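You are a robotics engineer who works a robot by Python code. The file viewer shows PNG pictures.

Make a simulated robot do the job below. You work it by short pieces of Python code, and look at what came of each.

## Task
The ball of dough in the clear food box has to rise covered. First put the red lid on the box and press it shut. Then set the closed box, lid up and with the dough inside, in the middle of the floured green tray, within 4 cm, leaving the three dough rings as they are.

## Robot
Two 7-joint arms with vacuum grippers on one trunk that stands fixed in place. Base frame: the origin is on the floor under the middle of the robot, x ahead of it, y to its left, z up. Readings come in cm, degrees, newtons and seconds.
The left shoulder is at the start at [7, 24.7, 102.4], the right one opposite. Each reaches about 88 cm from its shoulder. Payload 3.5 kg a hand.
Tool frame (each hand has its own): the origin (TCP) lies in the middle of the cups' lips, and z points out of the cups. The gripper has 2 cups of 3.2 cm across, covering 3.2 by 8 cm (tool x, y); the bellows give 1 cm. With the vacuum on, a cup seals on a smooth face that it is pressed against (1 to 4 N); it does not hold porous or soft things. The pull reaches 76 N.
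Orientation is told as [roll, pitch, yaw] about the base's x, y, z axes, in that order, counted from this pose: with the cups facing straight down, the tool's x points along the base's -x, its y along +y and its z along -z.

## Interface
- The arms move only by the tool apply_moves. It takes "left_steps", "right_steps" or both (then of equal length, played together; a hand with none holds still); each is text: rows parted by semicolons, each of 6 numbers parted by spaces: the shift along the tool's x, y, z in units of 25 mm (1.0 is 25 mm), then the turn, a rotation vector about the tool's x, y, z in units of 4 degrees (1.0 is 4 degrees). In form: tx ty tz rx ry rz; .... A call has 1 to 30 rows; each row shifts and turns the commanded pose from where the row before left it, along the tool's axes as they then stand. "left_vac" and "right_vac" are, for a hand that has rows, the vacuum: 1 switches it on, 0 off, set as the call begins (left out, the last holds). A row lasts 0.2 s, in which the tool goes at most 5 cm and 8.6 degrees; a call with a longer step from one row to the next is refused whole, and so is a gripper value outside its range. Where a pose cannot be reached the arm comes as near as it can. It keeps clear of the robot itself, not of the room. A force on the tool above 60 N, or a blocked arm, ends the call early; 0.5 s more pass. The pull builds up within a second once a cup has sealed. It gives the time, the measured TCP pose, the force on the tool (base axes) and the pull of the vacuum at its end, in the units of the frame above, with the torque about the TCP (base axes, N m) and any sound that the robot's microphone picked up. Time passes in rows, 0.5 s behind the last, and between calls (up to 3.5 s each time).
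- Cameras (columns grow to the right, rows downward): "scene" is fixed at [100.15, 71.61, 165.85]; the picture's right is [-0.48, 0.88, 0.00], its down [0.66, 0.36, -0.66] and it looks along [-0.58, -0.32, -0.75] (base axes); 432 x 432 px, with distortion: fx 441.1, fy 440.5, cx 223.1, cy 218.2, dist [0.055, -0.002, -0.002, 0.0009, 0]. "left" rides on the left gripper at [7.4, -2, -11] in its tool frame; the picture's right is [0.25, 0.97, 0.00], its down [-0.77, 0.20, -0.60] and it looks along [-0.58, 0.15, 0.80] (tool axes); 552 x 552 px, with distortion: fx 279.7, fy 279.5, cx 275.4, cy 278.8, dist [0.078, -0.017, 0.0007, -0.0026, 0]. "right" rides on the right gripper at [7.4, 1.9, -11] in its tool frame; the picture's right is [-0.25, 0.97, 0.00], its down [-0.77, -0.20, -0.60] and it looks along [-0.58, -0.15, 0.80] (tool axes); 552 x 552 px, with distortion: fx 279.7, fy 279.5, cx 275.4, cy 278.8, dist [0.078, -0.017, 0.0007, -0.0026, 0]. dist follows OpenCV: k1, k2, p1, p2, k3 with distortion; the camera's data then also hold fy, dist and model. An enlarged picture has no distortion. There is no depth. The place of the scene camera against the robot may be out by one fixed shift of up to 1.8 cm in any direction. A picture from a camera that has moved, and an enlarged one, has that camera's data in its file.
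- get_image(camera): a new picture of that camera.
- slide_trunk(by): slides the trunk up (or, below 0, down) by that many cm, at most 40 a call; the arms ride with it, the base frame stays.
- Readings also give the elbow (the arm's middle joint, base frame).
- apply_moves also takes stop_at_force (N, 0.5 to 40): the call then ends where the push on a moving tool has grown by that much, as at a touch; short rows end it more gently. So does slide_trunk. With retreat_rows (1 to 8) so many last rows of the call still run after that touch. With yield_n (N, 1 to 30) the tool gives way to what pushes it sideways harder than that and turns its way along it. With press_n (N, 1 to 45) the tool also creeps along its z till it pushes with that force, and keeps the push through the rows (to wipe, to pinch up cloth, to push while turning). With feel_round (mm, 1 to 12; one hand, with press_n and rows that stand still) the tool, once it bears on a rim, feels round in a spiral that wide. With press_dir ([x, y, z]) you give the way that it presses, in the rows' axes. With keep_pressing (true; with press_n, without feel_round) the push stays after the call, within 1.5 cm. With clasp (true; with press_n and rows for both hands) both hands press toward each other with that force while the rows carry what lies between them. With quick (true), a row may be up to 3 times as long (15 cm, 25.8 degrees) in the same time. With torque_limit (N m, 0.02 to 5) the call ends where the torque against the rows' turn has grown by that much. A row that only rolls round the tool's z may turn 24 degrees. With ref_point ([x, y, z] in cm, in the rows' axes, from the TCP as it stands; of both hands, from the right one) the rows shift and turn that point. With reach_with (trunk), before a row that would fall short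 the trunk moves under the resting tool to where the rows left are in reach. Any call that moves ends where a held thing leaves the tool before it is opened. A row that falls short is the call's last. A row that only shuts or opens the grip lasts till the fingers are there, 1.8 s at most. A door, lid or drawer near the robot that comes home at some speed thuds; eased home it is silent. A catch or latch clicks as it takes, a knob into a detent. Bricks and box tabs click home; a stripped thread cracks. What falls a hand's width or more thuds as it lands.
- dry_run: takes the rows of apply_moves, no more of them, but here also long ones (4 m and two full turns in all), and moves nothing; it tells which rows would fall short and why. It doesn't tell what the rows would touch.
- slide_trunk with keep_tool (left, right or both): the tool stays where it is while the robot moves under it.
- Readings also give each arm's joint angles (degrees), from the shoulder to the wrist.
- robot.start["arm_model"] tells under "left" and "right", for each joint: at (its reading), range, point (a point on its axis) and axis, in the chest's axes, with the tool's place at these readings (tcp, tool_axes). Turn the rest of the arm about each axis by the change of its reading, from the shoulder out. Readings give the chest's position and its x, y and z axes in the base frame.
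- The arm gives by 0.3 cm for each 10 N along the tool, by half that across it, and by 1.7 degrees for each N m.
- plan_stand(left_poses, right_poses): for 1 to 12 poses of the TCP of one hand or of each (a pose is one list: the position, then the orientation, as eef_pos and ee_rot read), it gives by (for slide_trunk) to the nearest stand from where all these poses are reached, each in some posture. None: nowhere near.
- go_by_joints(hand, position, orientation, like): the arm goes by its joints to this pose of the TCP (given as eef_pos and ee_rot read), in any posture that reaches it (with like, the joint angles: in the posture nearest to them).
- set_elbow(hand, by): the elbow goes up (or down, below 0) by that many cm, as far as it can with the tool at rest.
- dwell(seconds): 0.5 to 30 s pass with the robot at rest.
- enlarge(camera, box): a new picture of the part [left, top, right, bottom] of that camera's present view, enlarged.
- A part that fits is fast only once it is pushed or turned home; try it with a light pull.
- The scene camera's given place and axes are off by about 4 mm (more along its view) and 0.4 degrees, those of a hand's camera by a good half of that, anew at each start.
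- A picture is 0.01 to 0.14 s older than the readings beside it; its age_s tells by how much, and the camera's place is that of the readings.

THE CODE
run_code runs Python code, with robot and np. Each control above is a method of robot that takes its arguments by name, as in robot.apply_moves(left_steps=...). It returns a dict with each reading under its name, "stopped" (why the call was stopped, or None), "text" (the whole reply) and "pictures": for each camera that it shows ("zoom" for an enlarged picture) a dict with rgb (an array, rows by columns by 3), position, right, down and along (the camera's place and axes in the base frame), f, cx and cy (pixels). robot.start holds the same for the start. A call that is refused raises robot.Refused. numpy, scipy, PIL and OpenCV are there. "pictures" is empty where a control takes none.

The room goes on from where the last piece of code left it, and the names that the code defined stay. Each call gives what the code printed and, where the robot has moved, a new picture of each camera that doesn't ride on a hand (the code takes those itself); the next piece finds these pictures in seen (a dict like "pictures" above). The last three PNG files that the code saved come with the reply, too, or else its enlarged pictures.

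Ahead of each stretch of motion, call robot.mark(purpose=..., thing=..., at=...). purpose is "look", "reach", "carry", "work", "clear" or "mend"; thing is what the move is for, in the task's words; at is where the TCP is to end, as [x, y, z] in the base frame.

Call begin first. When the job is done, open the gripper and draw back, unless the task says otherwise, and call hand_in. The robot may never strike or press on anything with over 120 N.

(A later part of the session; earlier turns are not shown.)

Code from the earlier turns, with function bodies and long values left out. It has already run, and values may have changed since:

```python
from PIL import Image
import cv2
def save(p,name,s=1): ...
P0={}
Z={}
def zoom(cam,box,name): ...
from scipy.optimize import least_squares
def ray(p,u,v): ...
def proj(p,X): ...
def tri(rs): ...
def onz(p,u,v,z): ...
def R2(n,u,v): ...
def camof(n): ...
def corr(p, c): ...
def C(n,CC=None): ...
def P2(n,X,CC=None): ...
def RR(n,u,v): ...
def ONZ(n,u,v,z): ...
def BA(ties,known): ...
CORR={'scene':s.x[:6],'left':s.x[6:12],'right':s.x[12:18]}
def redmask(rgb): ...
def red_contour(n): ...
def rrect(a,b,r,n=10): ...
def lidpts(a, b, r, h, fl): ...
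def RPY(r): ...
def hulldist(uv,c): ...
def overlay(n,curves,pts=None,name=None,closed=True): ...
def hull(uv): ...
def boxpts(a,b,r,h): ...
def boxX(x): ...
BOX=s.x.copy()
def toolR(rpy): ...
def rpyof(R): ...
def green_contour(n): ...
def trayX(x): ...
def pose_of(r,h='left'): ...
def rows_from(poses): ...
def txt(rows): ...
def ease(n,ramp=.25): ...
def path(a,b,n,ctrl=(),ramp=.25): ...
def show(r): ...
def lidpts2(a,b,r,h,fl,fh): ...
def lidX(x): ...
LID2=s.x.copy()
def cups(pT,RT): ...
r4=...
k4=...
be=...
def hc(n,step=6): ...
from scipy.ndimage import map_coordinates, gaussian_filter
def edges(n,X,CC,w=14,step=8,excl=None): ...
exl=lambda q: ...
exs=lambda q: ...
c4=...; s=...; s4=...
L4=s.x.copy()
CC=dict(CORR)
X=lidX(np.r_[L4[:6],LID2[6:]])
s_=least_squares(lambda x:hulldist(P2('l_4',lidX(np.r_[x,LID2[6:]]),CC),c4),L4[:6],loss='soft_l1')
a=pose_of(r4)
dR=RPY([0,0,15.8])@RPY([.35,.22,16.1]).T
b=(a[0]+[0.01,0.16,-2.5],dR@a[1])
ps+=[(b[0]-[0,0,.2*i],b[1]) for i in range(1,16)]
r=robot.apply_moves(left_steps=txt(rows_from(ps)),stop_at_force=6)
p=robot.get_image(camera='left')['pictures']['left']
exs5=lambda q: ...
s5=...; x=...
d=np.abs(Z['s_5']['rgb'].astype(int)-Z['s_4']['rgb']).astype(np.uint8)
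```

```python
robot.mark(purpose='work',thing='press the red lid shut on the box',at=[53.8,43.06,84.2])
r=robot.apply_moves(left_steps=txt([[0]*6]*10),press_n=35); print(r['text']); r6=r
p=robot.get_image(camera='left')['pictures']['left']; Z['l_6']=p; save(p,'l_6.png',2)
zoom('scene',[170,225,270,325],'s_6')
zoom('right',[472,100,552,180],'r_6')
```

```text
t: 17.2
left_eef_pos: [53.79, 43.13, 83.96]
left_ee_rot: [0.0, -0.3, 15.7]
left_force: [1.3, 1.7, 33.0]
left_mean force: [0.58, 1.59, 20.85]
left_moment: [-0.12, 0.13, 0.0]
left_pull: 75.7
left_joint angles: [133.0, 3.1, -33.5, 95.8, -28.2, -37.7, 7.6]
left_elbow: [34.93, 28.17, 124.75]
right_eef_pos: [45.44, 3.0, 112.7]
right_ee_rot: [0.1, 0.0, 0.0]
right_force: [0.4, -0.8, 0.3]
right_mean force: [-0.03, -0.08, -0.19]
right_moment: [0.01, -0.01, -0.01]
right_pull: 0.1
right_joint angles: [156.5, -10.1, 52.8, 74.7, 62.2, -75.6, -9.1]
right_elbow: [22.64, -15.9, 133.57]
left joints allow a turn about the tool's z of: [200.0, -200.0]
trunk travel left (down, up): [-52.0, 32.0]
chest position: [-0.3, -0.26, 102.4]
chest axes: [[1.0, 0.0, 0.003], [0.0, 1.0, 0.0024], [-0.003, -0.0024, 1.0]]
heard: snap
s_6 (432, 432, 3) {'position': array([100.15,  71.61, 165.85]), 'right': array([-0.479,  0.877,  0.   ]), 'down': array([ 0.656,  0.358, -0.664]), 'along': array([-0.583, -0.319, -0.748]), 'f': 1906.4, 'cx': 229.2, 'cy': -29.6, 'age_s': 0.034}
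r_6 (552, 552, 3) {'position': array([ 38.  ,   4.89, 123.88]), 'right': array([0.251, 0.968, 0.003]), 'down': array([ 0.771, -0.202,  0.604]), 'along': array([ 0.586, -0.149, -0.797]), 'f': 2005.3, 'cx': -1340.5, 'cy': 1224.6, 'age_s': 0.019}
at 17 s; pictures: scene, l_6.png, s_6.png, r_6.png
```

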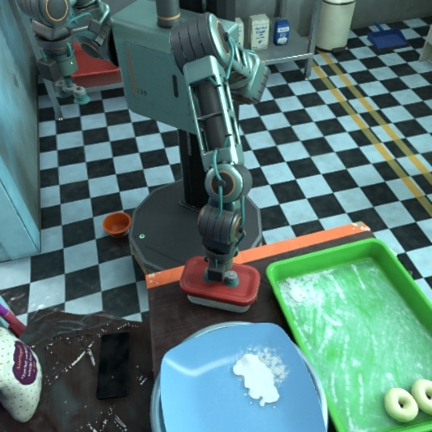

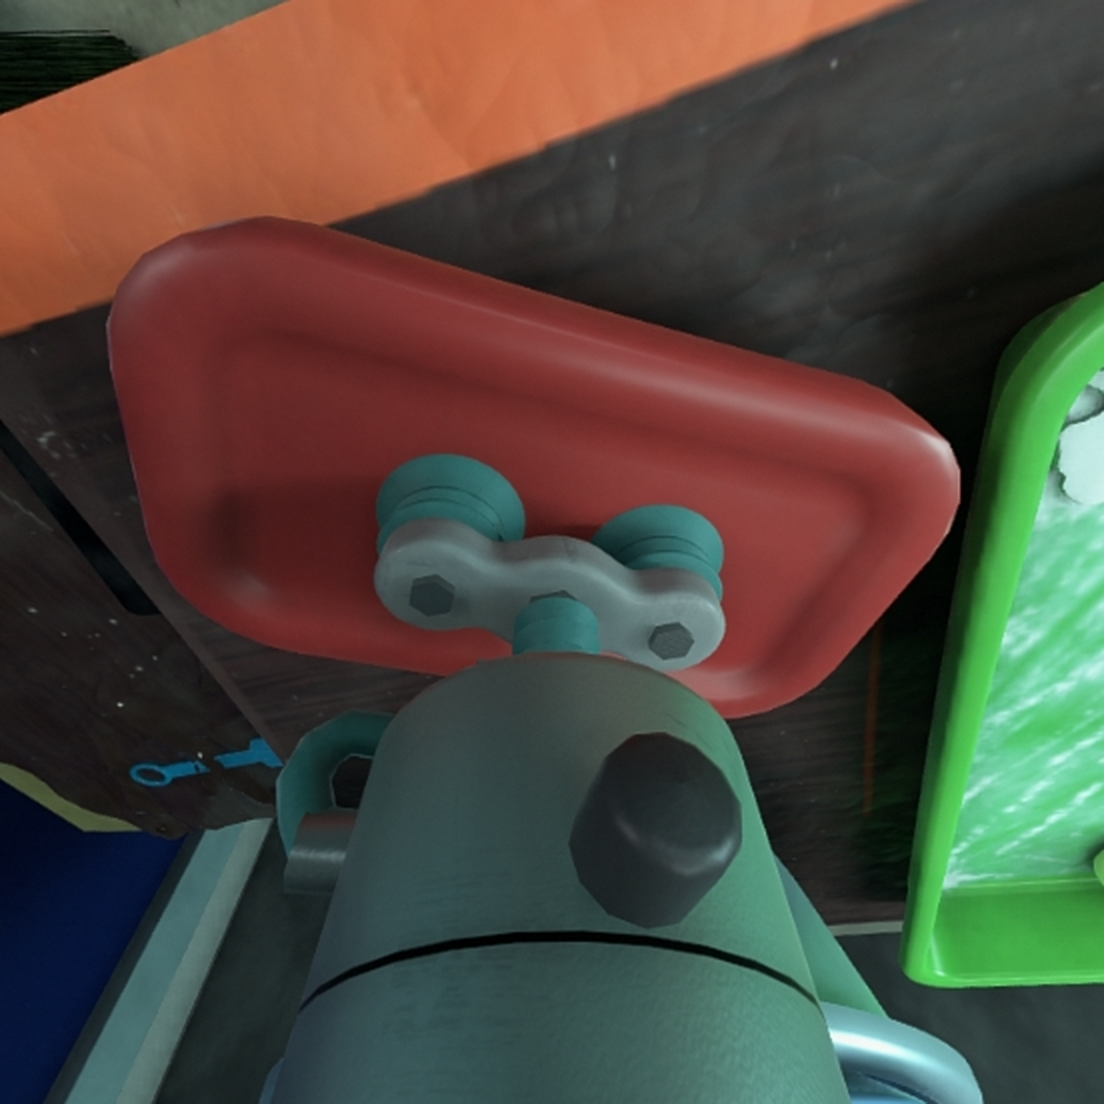

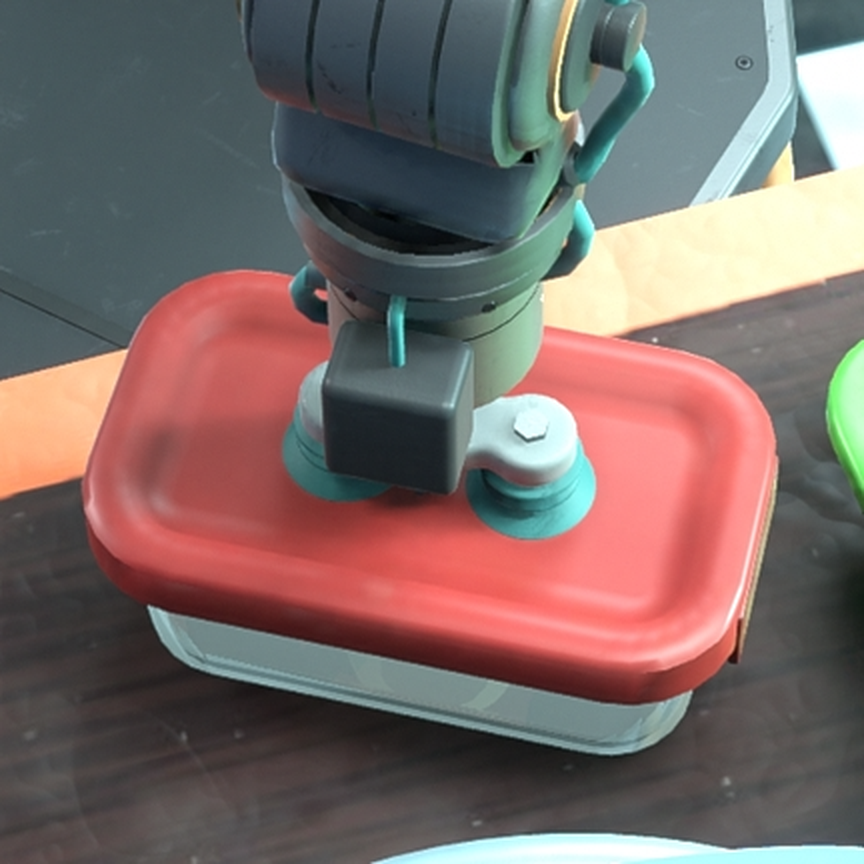

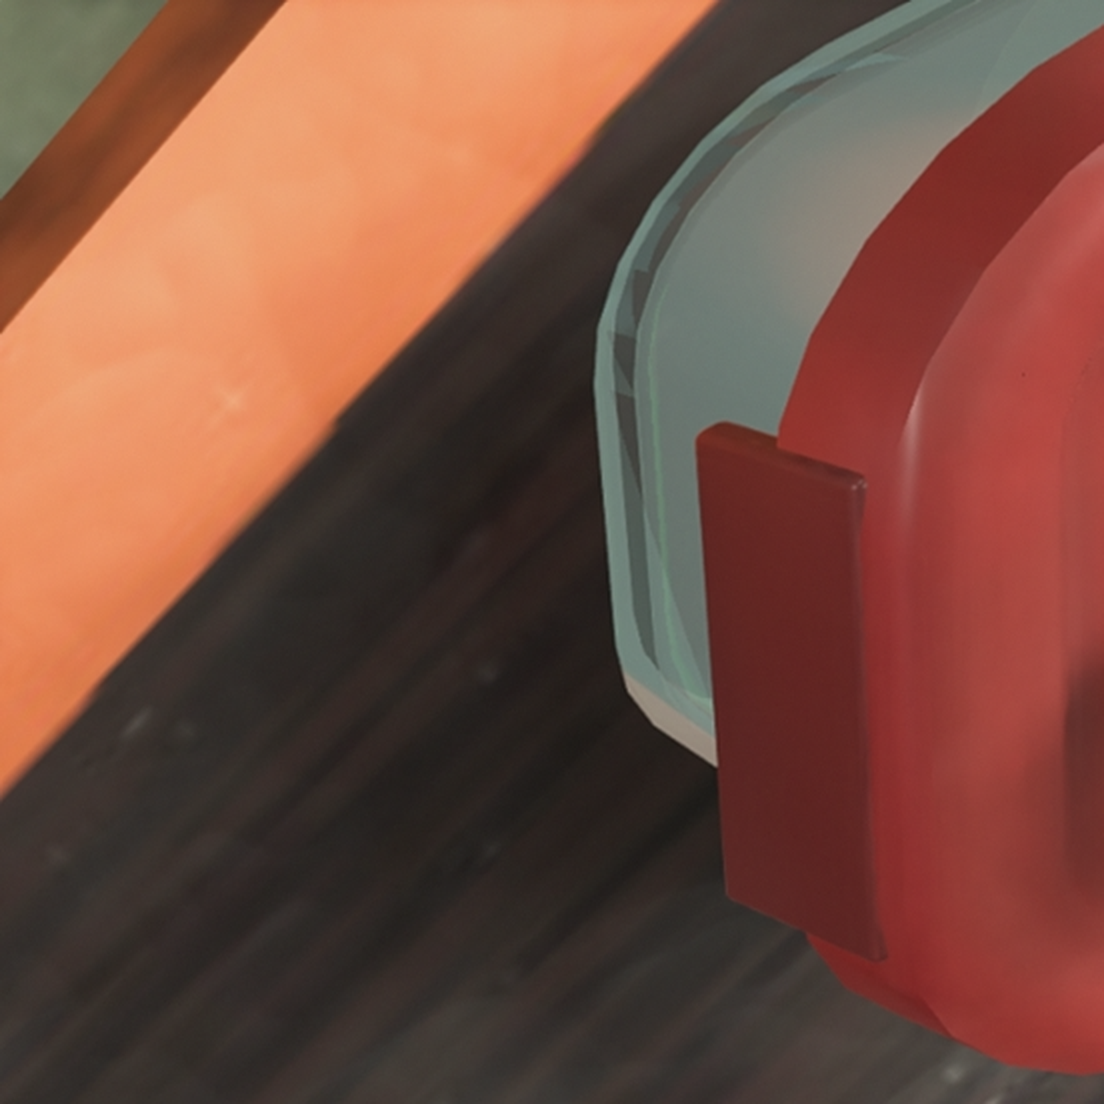

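```python
exs6=lambda q: (280<q[0]<556 and q[1]<400) or (q[0]>722 and 445<q[1]<675) or (q[0]<138 and 340<q[1]<565)
x=np.r_[53.85,42.9,84.5,0,0,15.8]
for it in range(3):
    s6=edges('s_6',lidX(np.r_[x,LID2[6:]]),CORR,w=[10,6,5][it],excl=exs6)
    x=least_squares(lambda x:hulldist(P2('s_6',lidX(np.r_[x,LID2[6:]])),s6),x,loss='soft_l1').x
print(x)
if abs(x[3])<1 and abs(x[4])<1.5:
    robot.mark(purpose='carry',thing='closed box, first a light pull on the lid',at=[53.8,43.1,86.5])
    r=robot.apply_moves(left_steps=txt([[0,0,-v/2.5,0,0,0] for v in (.3,.5,.5,.5,.5,.5,.3)])); print(r['text']); r7=r
    zoom('scene',[170,225,270,325],'s_7')
    zoom('right',[472,100,552,180],'r_7')
```

```text
[53.907 42.923 84.583  0.414 -0.437 15.358]
t: 19.1
left_eef_pos: [53.83, 43.01, 85.61]
left_ee_rot: [-0.1, 0.0, 15.6]
left_force: [0.4, -0.3, -0.6]
left_moment: [0.03, 0.0, 0.02]
left_pull: 75.9
left_joint angles: [135.4, 2.6, -33.8, 96.3, -28.4, -39.8, 7.8]
left_elbow: [33.72, 28.22, 125.74]
right_eef_pos: [45.76, 3.2, 112.67]
right_ee_rot: [0.0, 0.1, 0.0]
right_force: [0.0, -0.5, -0.1]
right_moment: [0.0, 0.02, -0.01]
right_pull: 0.0
right_joint angles: [156.6, -10.1, 52.7, 74.6, 62.2, -75.7, -9.1]
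right_elbow: [22.34, -15.98, 133.65]
left joints allow a turn about the tool's z of: [200.0, -200.0]
trunk travel left (down, up): [-52.0, 32.0]
chest position: [-0.05, -0.07, 102.37]
chest axes: [[1.0, 0.0, -0.0001], [0.0, 1.0, 0.0001], [0.0001, -0.0001, 1.0]]
s_7 (432, 432, 3) {'position': array([100.15,  71.61, 165.85]), 'right': array([-0.479,  0.877,  0.   ]), 'down': array([ 0.656,  0.358, -0.664]), 'along': array([-0.583, -0.319, -0.748]), 'f': 1906.4, 'cx': 229.2, 'cy': -29.6, 'age_s': 0.026}
r_7 (552, 552, 3) {'position': array([ 38.31,   5.12, 123.79]), 'right': array([ 0.254,  0.967, -0.   ]), 'down': array([ 0.771, -0.202,  0.604]), 'along': array([ 0.584, -0.154, -0.797]), 'f': 2005.3, 'cx': -1340.5, 'cy': 1224.6, 'age_s': 0.044}
at 19 s; pictures: scene, s_7.png, r_7.png
```

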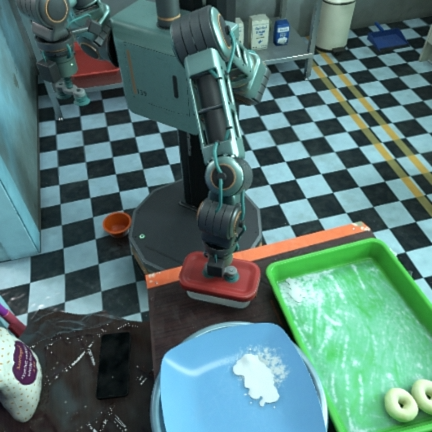

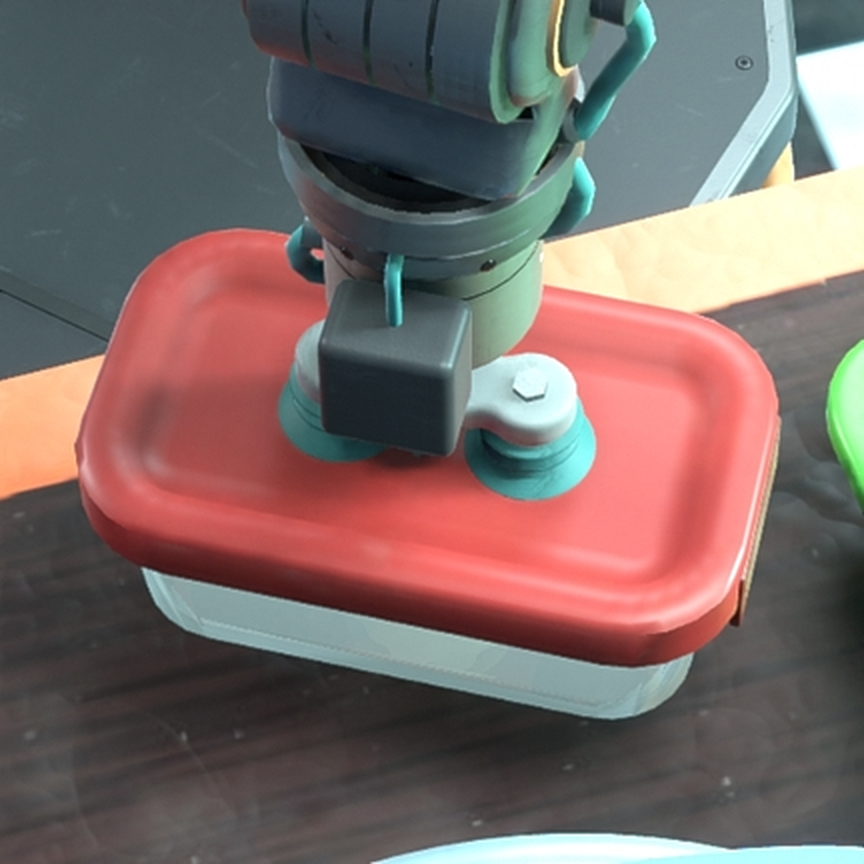

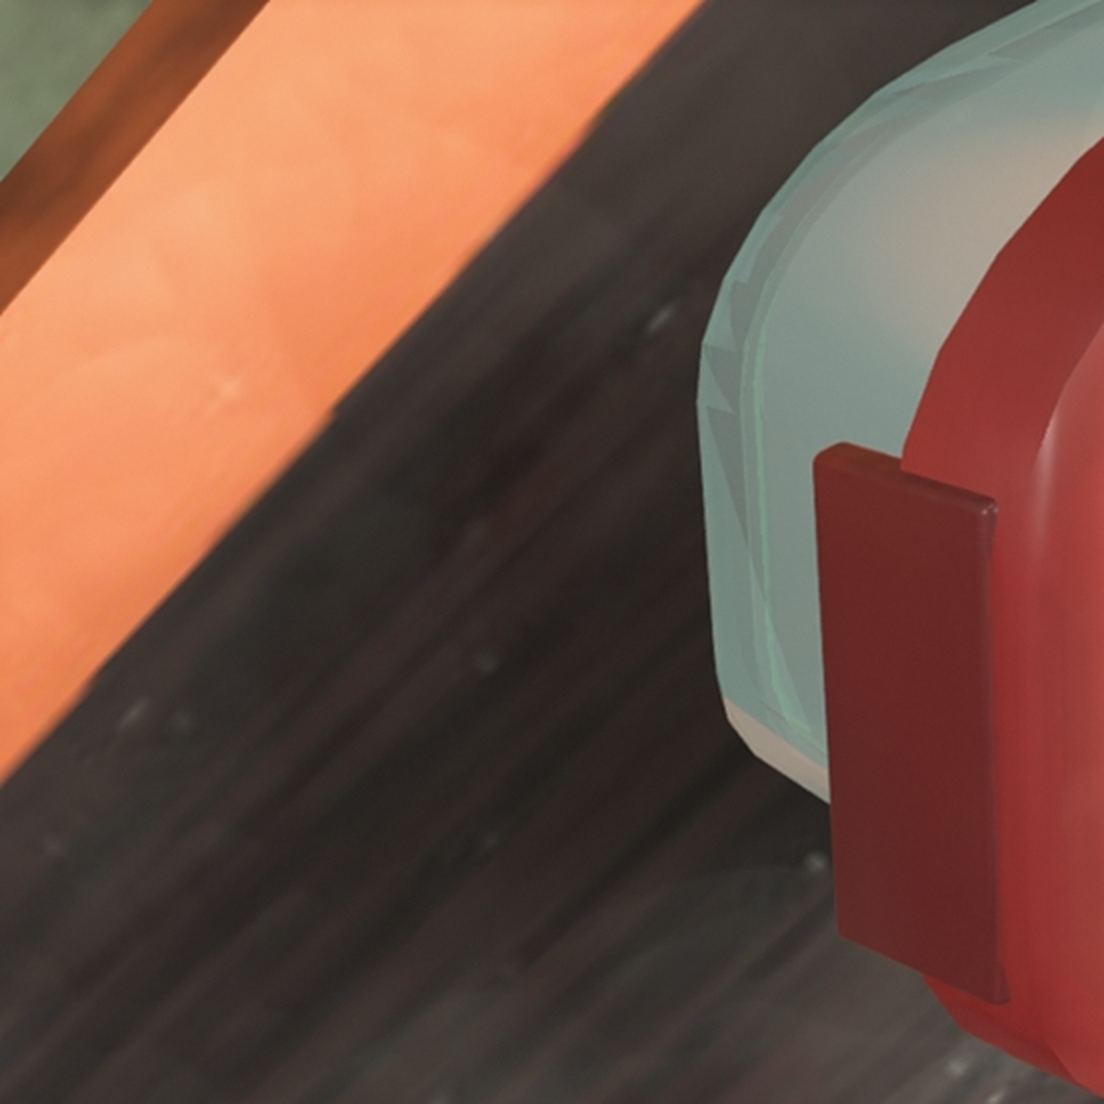

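```python
CORR['left']=np.array([0.1,-0.12,0.2,-0.05,0.1,0.05])
bw={'s_0':np.array([(302,830),(310,775),(400,660),(440,647),(480,643),(620,730),(645,780),(654,830)],float),
'l_4':np.array([(780,845),(830,862),(880,897),(905,940),(908,970),(890,1005)],float),
'l_6':np.array([(830,1005),(900,1020),(960,1055),(980,1095)],float)}
tt=np.linspace(0,2*np.pi,120)
def circ(x): return np.c_[x[0]+x[3]*np.cos(tt),x[1]+x[3]*np.sin(tt),np.full(120,x[2])]
s=least_squares(lambda x:np.concatenate([hulldist(P2(n,circ(x)),c) for n,c in bw.items()]),[78,61,90,15],loss='soft_l1'); BW=s.x; print('bowl',BW,np.std(s.fun))
print('plate corner',[ONZ('s_0',545,648,z) for z in(BW[2],BW[2]+3)])
print('rings',[ONZ('l_tray',u,v,79.6) for u,v in[(652,941),(766,901),(893,862)]])
print('tray corner floor',ONZ('l_4',887,812,78.2),ONZ('l_6',944,886,78.2))
for z in (82.5,83.5,84.5): print('rim',z,ONZ('l_6',903,985,z),ONZ('l_6',1100,985,z),ONZ('l_6',950,640,z),ONZ('l_tray',800,1025,z),ONZ('l_tray',600,1083,z))
a=pose_of(r7)
TC=np.array([47.9,74.9])
b=(np.r_[TC,87.0],toolR([0,0,46.5]))
from scipy.interpolate import PchipInterpolator
W=np.array([np.r_[a[0],15.6],[53.83,43.0,89.5,15.6],[53.4,43.6,92.3,16],[51.3,47.5,94.3,19],[48.6,56,94.7,28],[47.7,66,94,39],[47.8,73,91.5,45.5],[47.9,74.8,88.8,46.5],[47.9,74.9,86.8,46.5]])
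Lw=np.r_[0,np.cumsum(np.linalg.norm(np.diff(W[:,:3],axis=0),axis=1))]
Wi=PchipInterpolator(Lw/Lw[-1],W)(ease(24,.3))
ps=[a]+[(w[:3],toolR([0,0,w[3]])) for w in Wi[1:]]
for w in Wi[::2]:
    o=np.c_[rrect(4.9,8.7,2.8),np.zeros(40)]@RPY([0,0,w[3]]).T+w[:3]
    print(w,'bowl gap %.1f'%(np.linalg.norm(o[:,:2]-BW[:2],axis=1).min()-BW[3]))
rows=rows_from(ps); print(np.linalg.norm(rows[:,:3],axis=1).max()*2.5)
print(robot.dry_run(left_steps=txt(np.vstack([rows,[0,0,1.3,0,0,0]])))['text'])
```

```text
bowl [76.315 59.354 88.887 14.83 ] 5.928128019624205
plate corner [array([60.601, 58.204, 88.887]), array([62.191, 58.667, 91.887])]
rings [array([58.476, 84.308, 79.6  ]), array([54.489, 88.287, 79.6  ]), array([50.655, 92.663, 79.6  ])]
tray corner floor [68.371 79.341 78.2  ] [67.866 79.748 78.2  ]
rim 82.5 [72.024 77.804 82.5  ] [65.76  86.307 82.5  ] [51.759 55.725 82.5  ] [59.632 92.248 82.5  ] [66.582 84.775 82.5  ]
rim 83.5 [69.97  74.626 83.5  ] [64.221 82.43  83.5  ] [51.37  54.361 83.5  ] [58.691 90.987 83.5  ] [65.431 83.74  83.5  ]
rim 84.5 [67.916 71.448 84.5  ] [62.682 78.553 84.5  ] [50.982 52.997 84.5  ] [57.749 89.726 84.5  ] [64.28  82.704 84.5  ]
[53.83 43.01 85.61 15.6 ] bowl gap 6.6
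[53.83  43.005 86.337 15.6  ] bowl gap 6.6
[53.83  43.    88.488 15.6  ] bowl gap 6.6
[53.473 43.494 92.069 15.928] bowl gap 6.8
[51.414 47.238 94.266 18.776] bowl gap 7.9
[49.574 52.013 94.615 23.588] bowl gap 7.8
[48.45  57.064 94.69  29.163] bowl gap 6.4
[47.865 62.224 94.401 34.969] bowl gap 5.7
[47.705 67.329 93.78  40.336] bowl gap 6.1
[47.776 72.103 92.081 44.845] bowl gap 7.4
[47.886 74.56  89.61  46.398] bowl gap 8.4
[47.9   74.885 87.548 46.5  ] bowl gap 8.5
[47.9 74.9 86.8 46.5] bowl gap 8.5
2.8505188901635288
every row is in reach
at 19 s; pictures: scene
```

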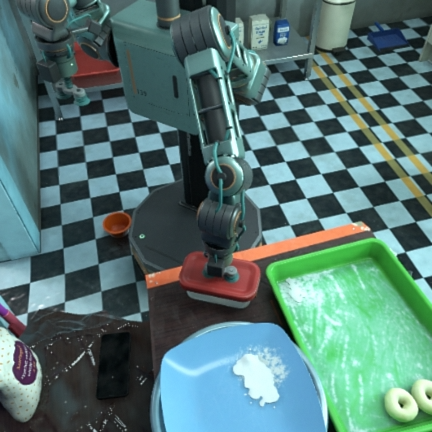

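```python
robot.mark(purpose='carry',thing='closed box to the middle of the green tray',at=[47.9,74.9,84.6])
r=robot.apply_moves(left_steps=txt(rows)); print(r['text']); r8=r
p=robot.get_image(camera='left')['pictures']['left']; Z['l_8']=p; save(p,'l_8.png',2)
zoom('scene',[232,232,432,432],'s_8')
```

```text
t: 24.2
left_eef_pos: [47.88, 75.01, 86.7]
left_ee_rot: [0.1, -0.1, 46.3]
left_force: [-0.9, -0.4, -2.1]
left_moment: [0.02, 0.03, -0.02]
left_pull: 75.8
left_joint angles: [128.0, 42.5, -37.2, 50.1, -20.3, -65.8, 11.3]
left_elbow: [28.38, 50.33, 116.22]
right_eef_pos: [45.78, 3.2, 112.63]
right_ee_rot: [0.0, 0.1, 0.0]
right_force: [-0.6, 0.0, 0.8]
right_moment: [0.0, -0.01, 0.0]
right_pull: 0.0
right_joint angles: [156.6, -10.1, 52.8, 74.6, 62.2, -75.7, -9.1]
right_elbow: [22.34, -15.98, 133.65]
left joints allow a turn about the tool's z of: [230.0, -230.0]
trunk travel left (down, up): [-52.0, 32.0]
chest position: [-0.04, -0.07, 102.37]
chest axes: [[1.0, 0.0, -0.0002], [0.0, 1.0, 0.0], [0.0002, 0.0, 1.0]]
s_8 (432, 432, 3) {'position': array([100.15,  71.61, 165.85]), 'right': array([-0.479,  0.877,  0.   ]), 'down': array([ 0.656,  0.358, -0.664]), 'along': array([-0.583, -0.319, -0.748]), 'f': 961.4, 'cx': -18.3, 'cy': -30.2, 'age_s': 0.045}
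at 24 s; pictures: scene, l_8.png, s_8.png
```

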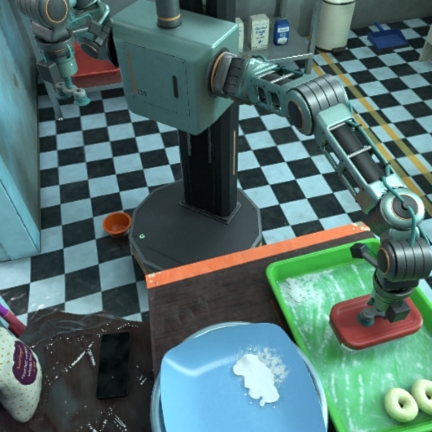

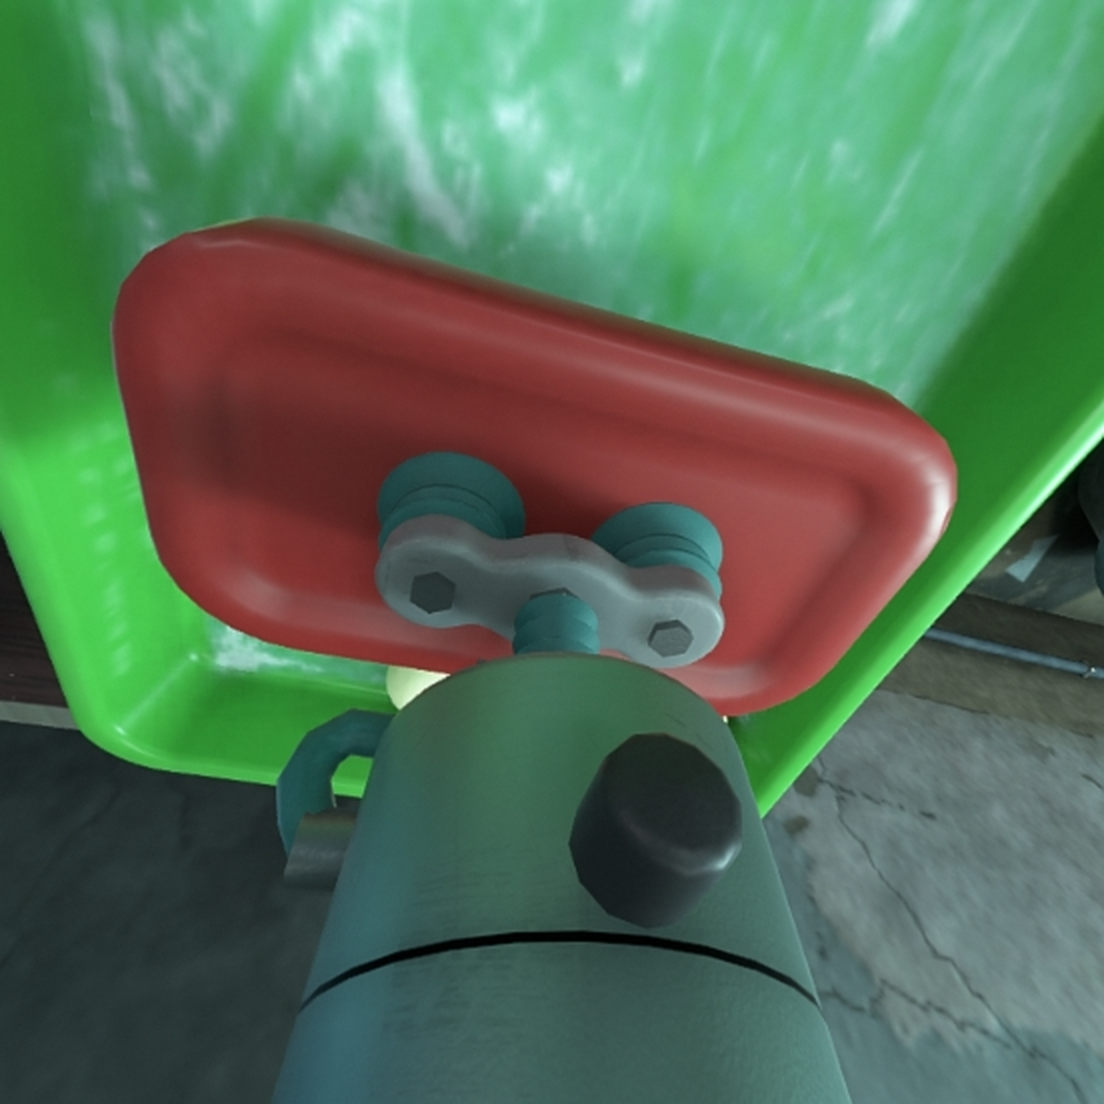

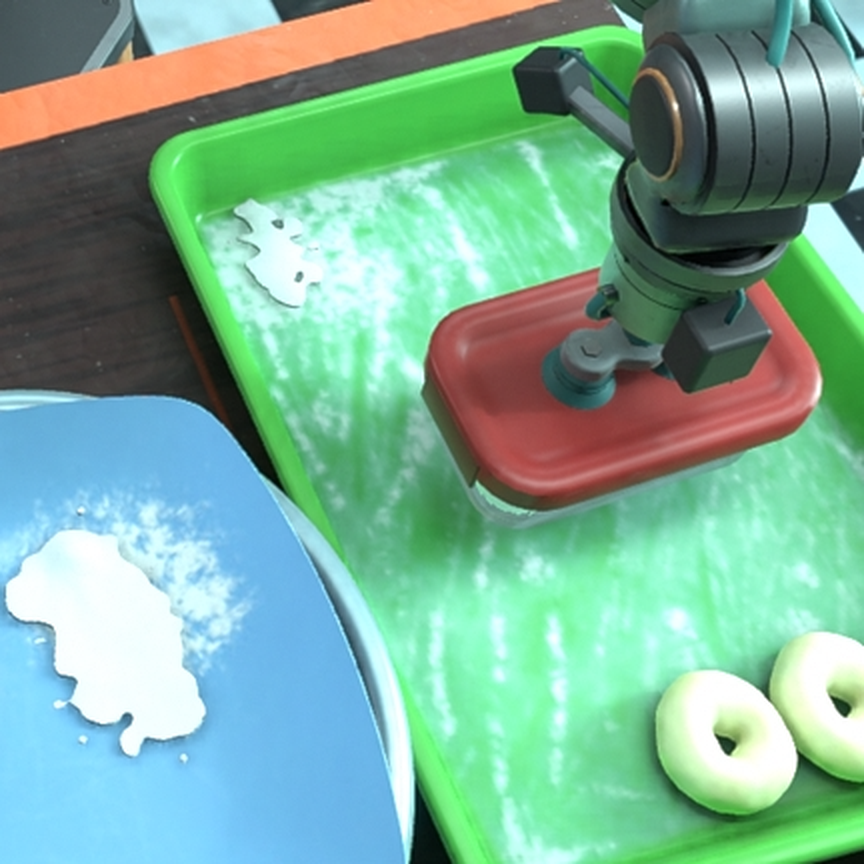

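```python
Rt=RPY([0,0,46.5]); c0=np.r_[r8['left_eef_pos'][:2],78.2]
E={k:(Rt.T@(ONZ(n,u,v,78.2)-c0))[:2] for k,(n,u,v) in dict(nearL=('s_8',197,217),nearR=('s_tray',570,212),far1=('s_rings',430,835),far2=('s_rings',800,725),farL=('l_8',193,657),left=('l_8',70,200),right=('l_8',1000,260)).items()}
print(E)
off=np.array([(E['nearL'][0]+E['nearR'][0])/4+(E['far1'][0]+E['farL'][0])/4,(E['left'][1]+E['right'][1])/2]); print('tray middle from TCP',off)
if np.linalg.norm(off)<1.3:
    r=robot.apply_moves(left_steps=txt([[0,0,.2,0,0,0]]*3+[[0,0,.08,0,0,0]]*10),stop_at_force=4); print(r['text']); r9=r
    zoom('scene',[315,270,432,387],'s_9')
```

```text
{'nearL': array([-18.329, -12.781]), 'nearR': array([-17.812,  11.649]), 'far1': array([17.397, -5.918]), 'far2': array([17.792,  2.216]), 'farL': array([ 16.732, -13.425]), 'left': array([ -2.116, -14.311]), 'right': array([-7.416, 11.901])}
tray middle from TCP [-0.503 -1.205]
at 24 s; pictures: none, as the robot has not moved
```

```python
a=pose_of(r8)
b=(a[0]+Rt@[-.3,-.6,-1.5],a[1])
ps=path(a,b,4,ramp=.01)+[(b[0]-[0,0,.2*i],b[1]) for i in range(1,11)]
r=robot.apply_moves(left_steps=txt(rows_from(ps)),stop_at_force=4); print(r['text']); r9=r
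zoom('scene',[315,270,432,387],'s_9')
```

```text
t: 26.6
left_eef_pos: [48.25, 74.35, 84.5]
left_ee_rot: [0.1, -0.1, 46.3]
left_force: [-0.4, -0.5, -1.3]
left_moment: [0.01, -0.04, 0.03]
left_pull: 75.7
left_joint angles: [126.3, 42.1, -36.5, 52.2, -20.1, -62.6, 11.5]
left_elbow: [28.95, 50.04, 115.54]
right_eef_pos: [45.76, 3.19, 112.64]
right_ee_rot: [0.0, 0.1, 0.0]
right_force: [-0.1, 0.1, 0.0]
right_moment: [0.0, 0.0, 0.0]
right_pull: 0.1
right_joint angles: [156.6, -10.1, 52.7, 74.6, 62.2, -75.7, -9.1]
right_elbow: [22.34, -15.98, 133.65]
left joints allow a turn about the tool's z of: [230.0, -240.0]
trunk travel left (down, up): [-52.0, 32.0]
chest position: [-0.05, -0.07, 102.37]
chest axes: [[1.0, 0.0, -0.0001], [0.0, 1.0, 0.0001], [0.0001, -0.0001, 1.0]]
stopped in row 10 (left hand): the force on the tool changed by as much as was asked; the commanded pose now lies on the row's line, as far along as the tool got
s_9 (432, 432, 3) {'position': array([100.15,  71.61, 165.85]), 'right': array([-0.479,  0.877,  0.   ]), 'down': array([ 0.656,  0.358, -0.664]), 'along': array([-0.583, -0.319, -0.748]), 'f': 1639.1, 'cx': -336.3, 'cy': -191.2, 'age_s': 0.045}
at 27 s; pictures: scene, s_9.png
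```

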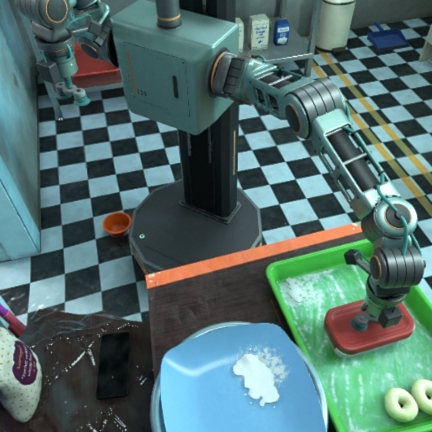

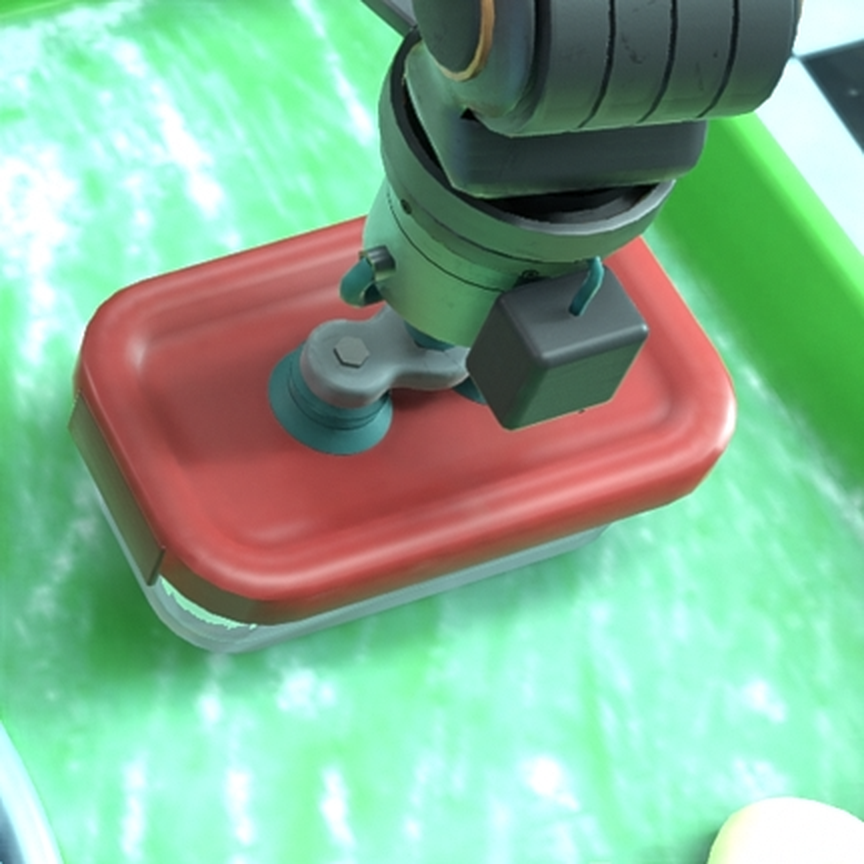

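```python
a=pose_of(r9)
b=(a[0]+[-4,-5,16],a[1])
robot.mark(purpose='clear',thing='closed box on the green tray',at=[float(v) for v in b[0]])
rows=rows_from(path(a,b,8,ctrl=[a[0]+[0,0,9]]))
d=robot.dry_run(left_steps=txt(rows))['text']; print(d)
r=robot.apply_moves(left_steps='0 0 0 0 0 0',left_vac=0); print(r['left_pull'],r['left_force'],r['stopped'],[l for l in r['text'].split('\n') if 'heard' in l])
if r['left_pull']<2 and 'every row' in d:
    r=robot.apply_moves(left_steps=txt(rows)); print(r['text']); r10=r
    p=robot.get_image(camera='left')['pictures']['left']; Z['l_10']=p; save(p,'l_10.png',2)
    zoom('scene',[315,270,432,387],'s_10')
    zoom('scene',[232,232,432,432],'s_10b')
```

```text
every row is in reach
0.2 [-0.8, -0.2, 1.0] None []
t: 29.1
left_eef_pos: [44.25, 69.42, 100.48]
left_ee_rot: [0.2, -0.3, 46.4]
left_force: [0.0, -0.7, 0.2]
left_moment: [0.03, 0.0, 0.0]
left_pull: 0.1
left_joint angles: [149.1, 28.8, -49.3, 67.7, -20.2, -70.1, 10.6]
left_elbow: [24.18, 43.66, 127.2]
right_eef_pos: [45.77, 3.23, 112.63]
right_ee_rot: [0.0, 0.1, 0.0]
right_force: [0.2, 0.4, 0.8]
right_moment: [-0.01, -0.03, -0.03]
right_pull: 0.0
right_joint angles: [156.6, -10.1, 52.7, 74.6, 62.2, -75.7, -9.1]
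right_elbow: [22.34, -15.98, 133.65]
left joints allow a turn about the tool's z of: [230.0, -240.0]
trunk travel left (down, up): [-52.0, 32.0]
chest position: [-0.05, -0.04, 102.37]
chest axes: [[1.0, 0.0, -0.0001], [0.0, 1.0, -0.0002], [0.0001, 0.0002, 1.0]]
s_10 (432, 432, 3) {'position': array([100.15,  71.61, 165.85]), 'right': array([-0.479,  0.877,  0.   ]), 'down': array([ 0.656,  0.358, -0.664]), 'along': array([-0.583, -0.319, -0.748]), 'f': 1639.1, 'cx': -336.3, 'cy': -191.2, 'age_s': 0.049}
s_10b (432, 432, 3) {'position': array([100.15,  71.61, 165.85]), 'right': array([-0.479,  0.877,  0.   ]), 'down': array([ 0.656,  0.358, -0.664]), 'along': array([-0.583, -0.319, -0.748]), 'f': 961.4, 'cx': -18.3, 'cy': -30.2, 'age_s': 0.049}
at 29 s; pictures: scene, l_10.png, s_10.png, s_10b.png
```

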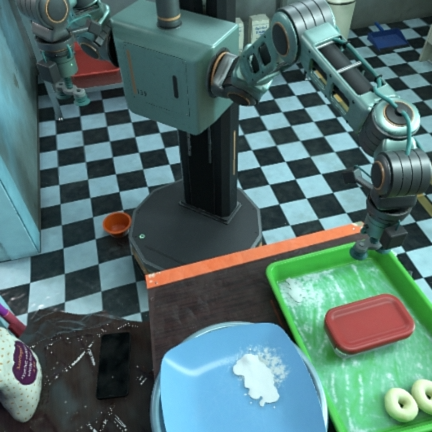

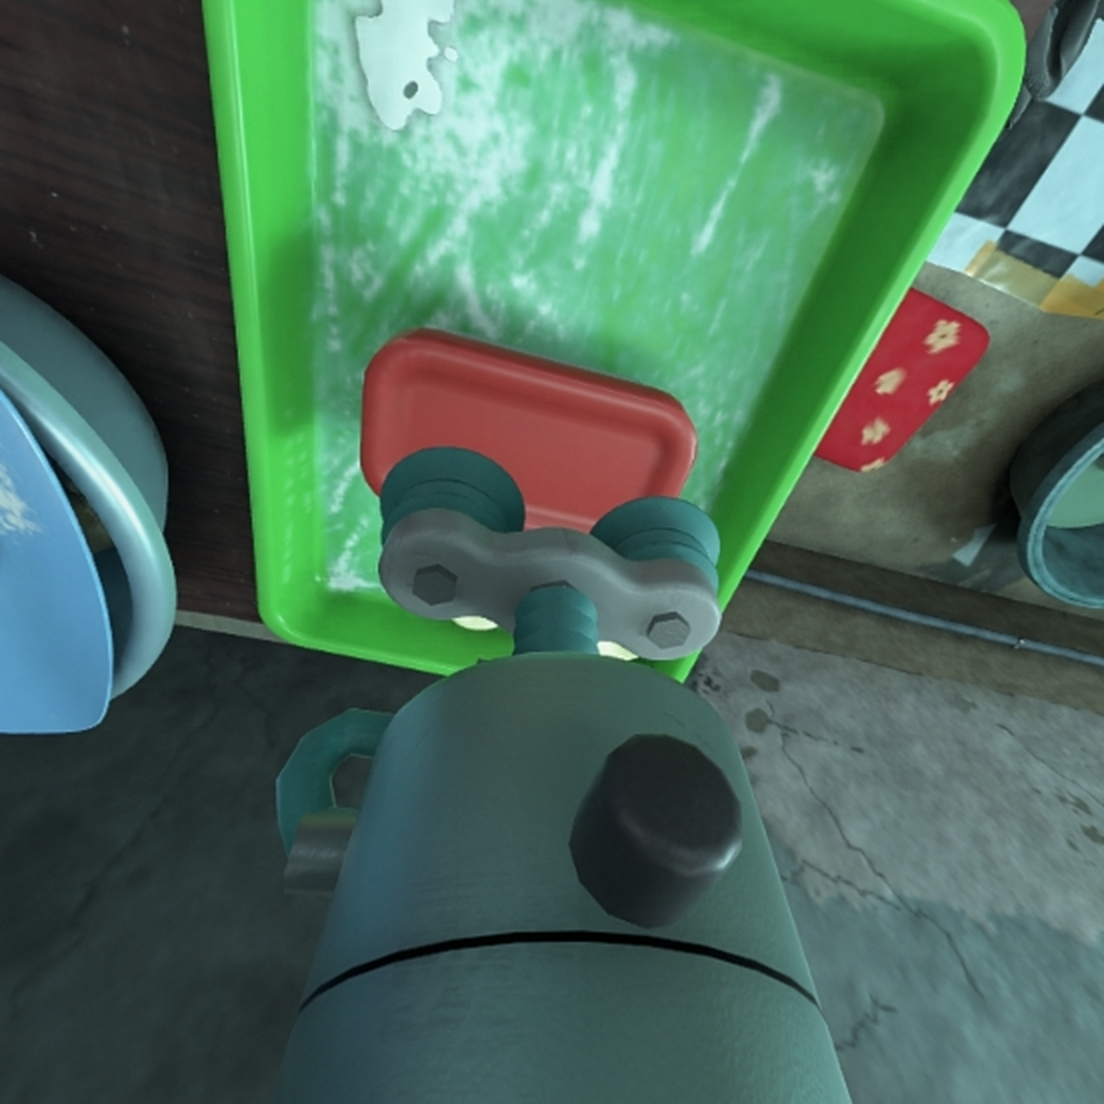

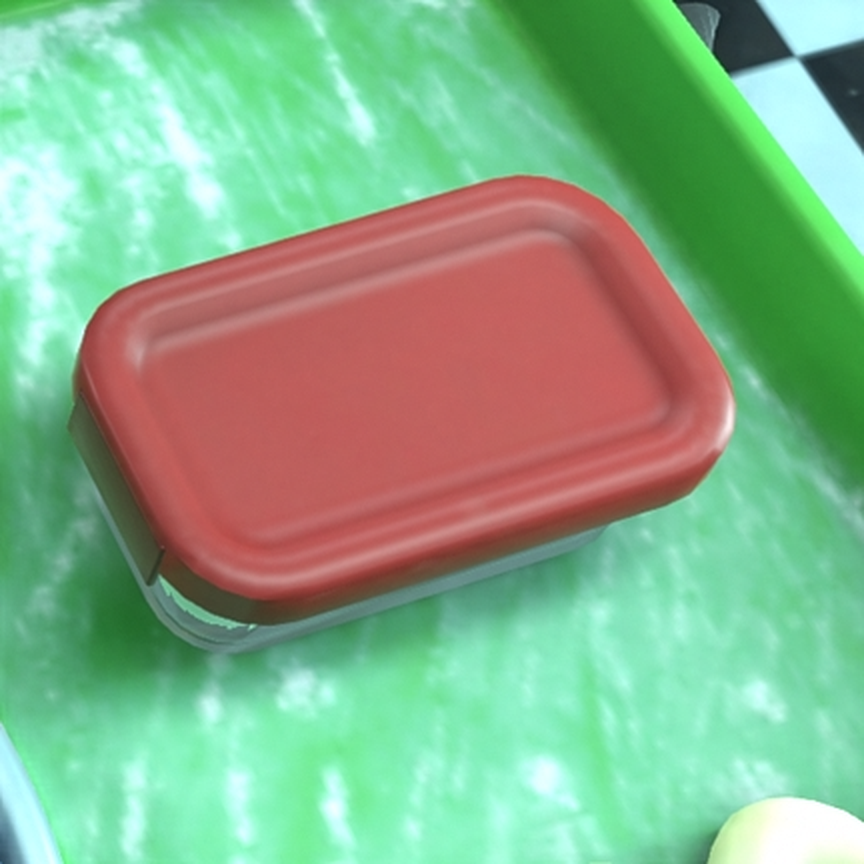

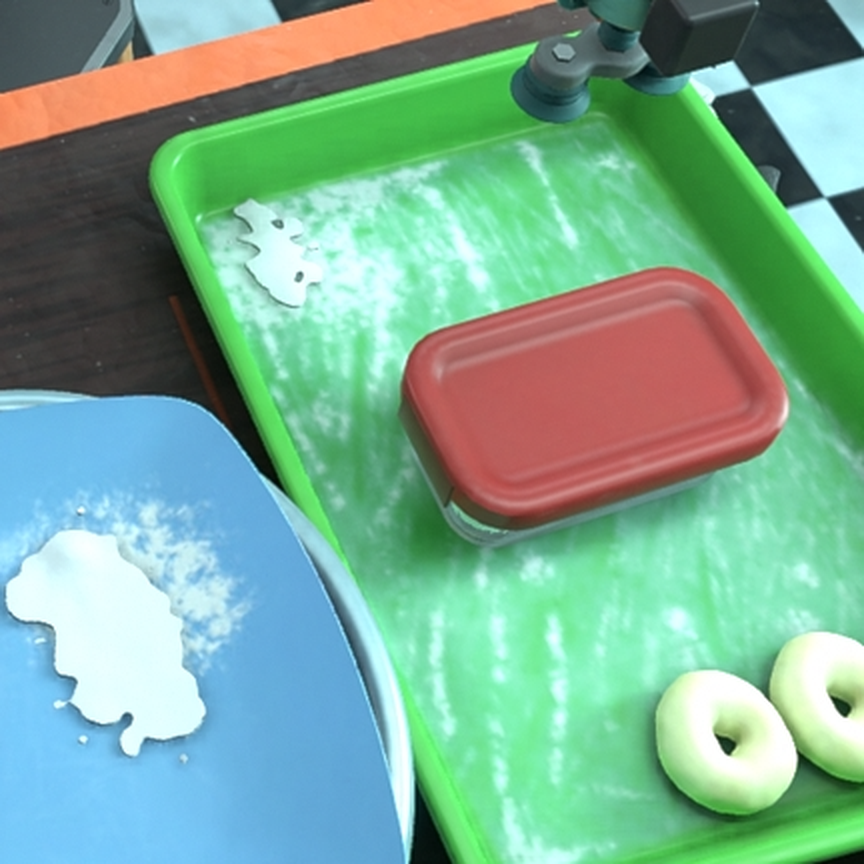

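```python
x=np.r_[48.3,74.2,84.9,0,0,46.3]
for it in range(3):
    e=edges('s_10',lidX(np.r_[x,LID2[6:]]),CORR,w=[14,8,5][it],excl=lambda q:q[0]<260 and q[1]>385)
    x=least_squares(lambda x:hulldist(P2('s_10',lidX(np.r_[x,LID2[6:]])),e),x,loss='soft_l1').x
print('lid',x)
c0=np.r_[x[:2],78.2]
print({k:(Rt.T@(ONZ(n,u,v,78.2)-c0))[:2] for k,(n,u,v) in dict(nearR=('l_10',885,97),nearL=('s_10b',197,217),left=('l_10',312,300),right=('l_10',772,370),farL=('l_10',325,588),far=('s_rings',800,725)).items()})
zoom('scene',[340,340,432,432],'s_rings2')
Image.fromarray(np.hstack([Z['s_rings']['rgb'],Z['s_rings2']['rgb']])).save('cmp.png')
Image.fromarray(np.hstack([P0['scene']['rgb'],seen['scene']['rgb']])).save('cmp2.png')
```

```text
lid [48.342 74.3   84.864  0.053 -0.086 46.216]
{'nearR': array([-18.013,  11.926]), 'nearL': array([-18.132, -11.956]), 'left': array([ -3.168, -12.803]), 'right': array([-6.072, 13.08 ]), 'farL': array([ 17.631, -11.937]), 'far': array([17.989,  3.04 ])}
s_rings2 (432, 432, 3) {'position': array([100.15,  71.61, 165.85]), 'right': array([-0.479,  0.877,  0.   ]), 'down': array([ 0.656,  0.358, -0.664]), 'along': array([-0.583, -0.319, -0.748]), 'f': 2095.2, 'cx': -545.8, 'cy': -571.6, 'age_s': 0.049}
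at 29 s; pictures: s_rings2.png, cmp.png, cmp2.png
```

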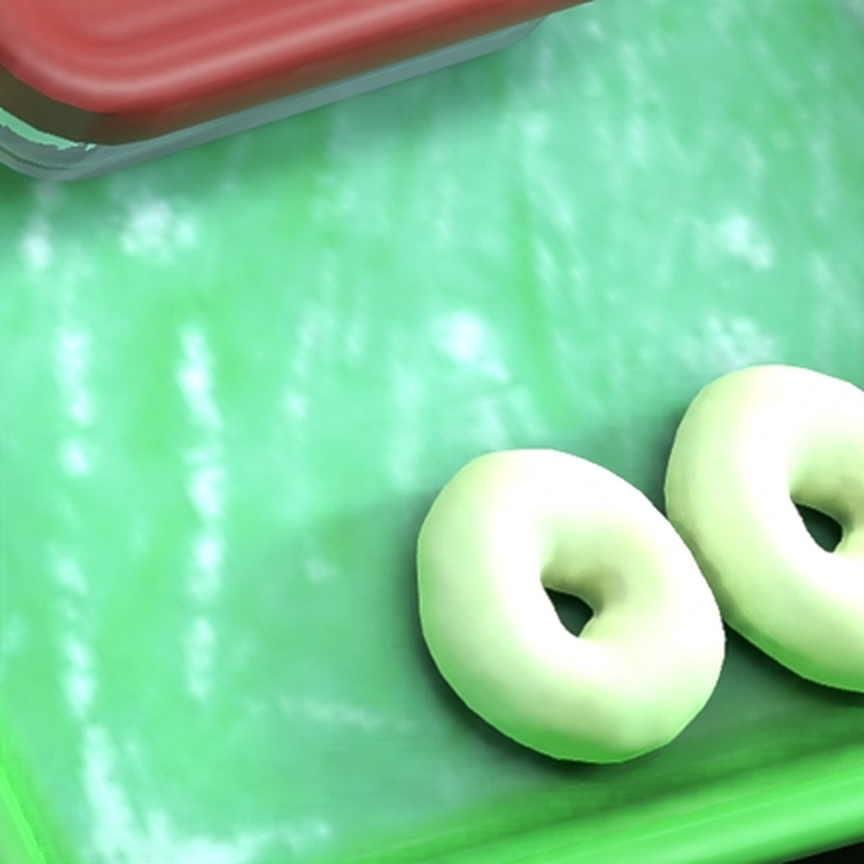

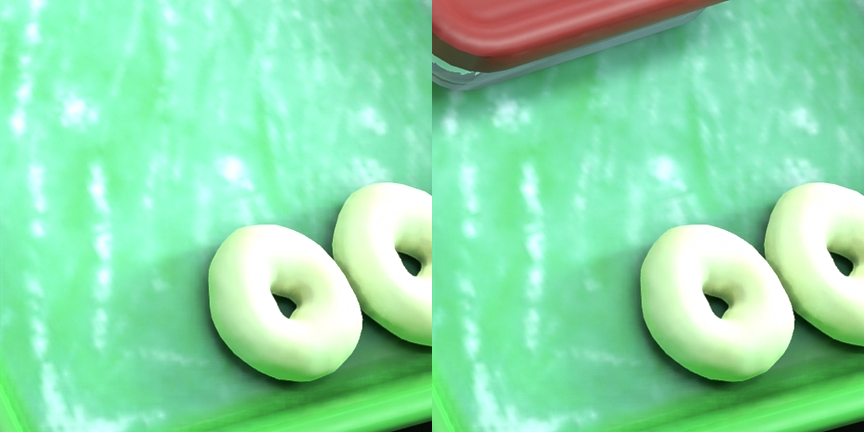

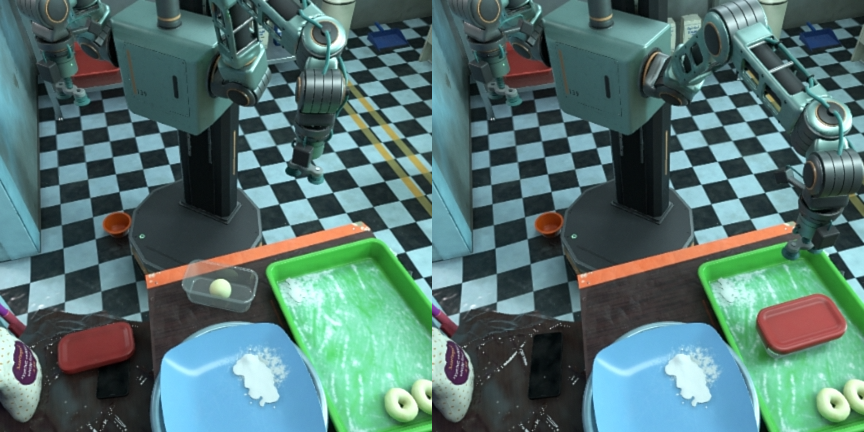

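Request:
hand_in()

```text
Handed in.
```

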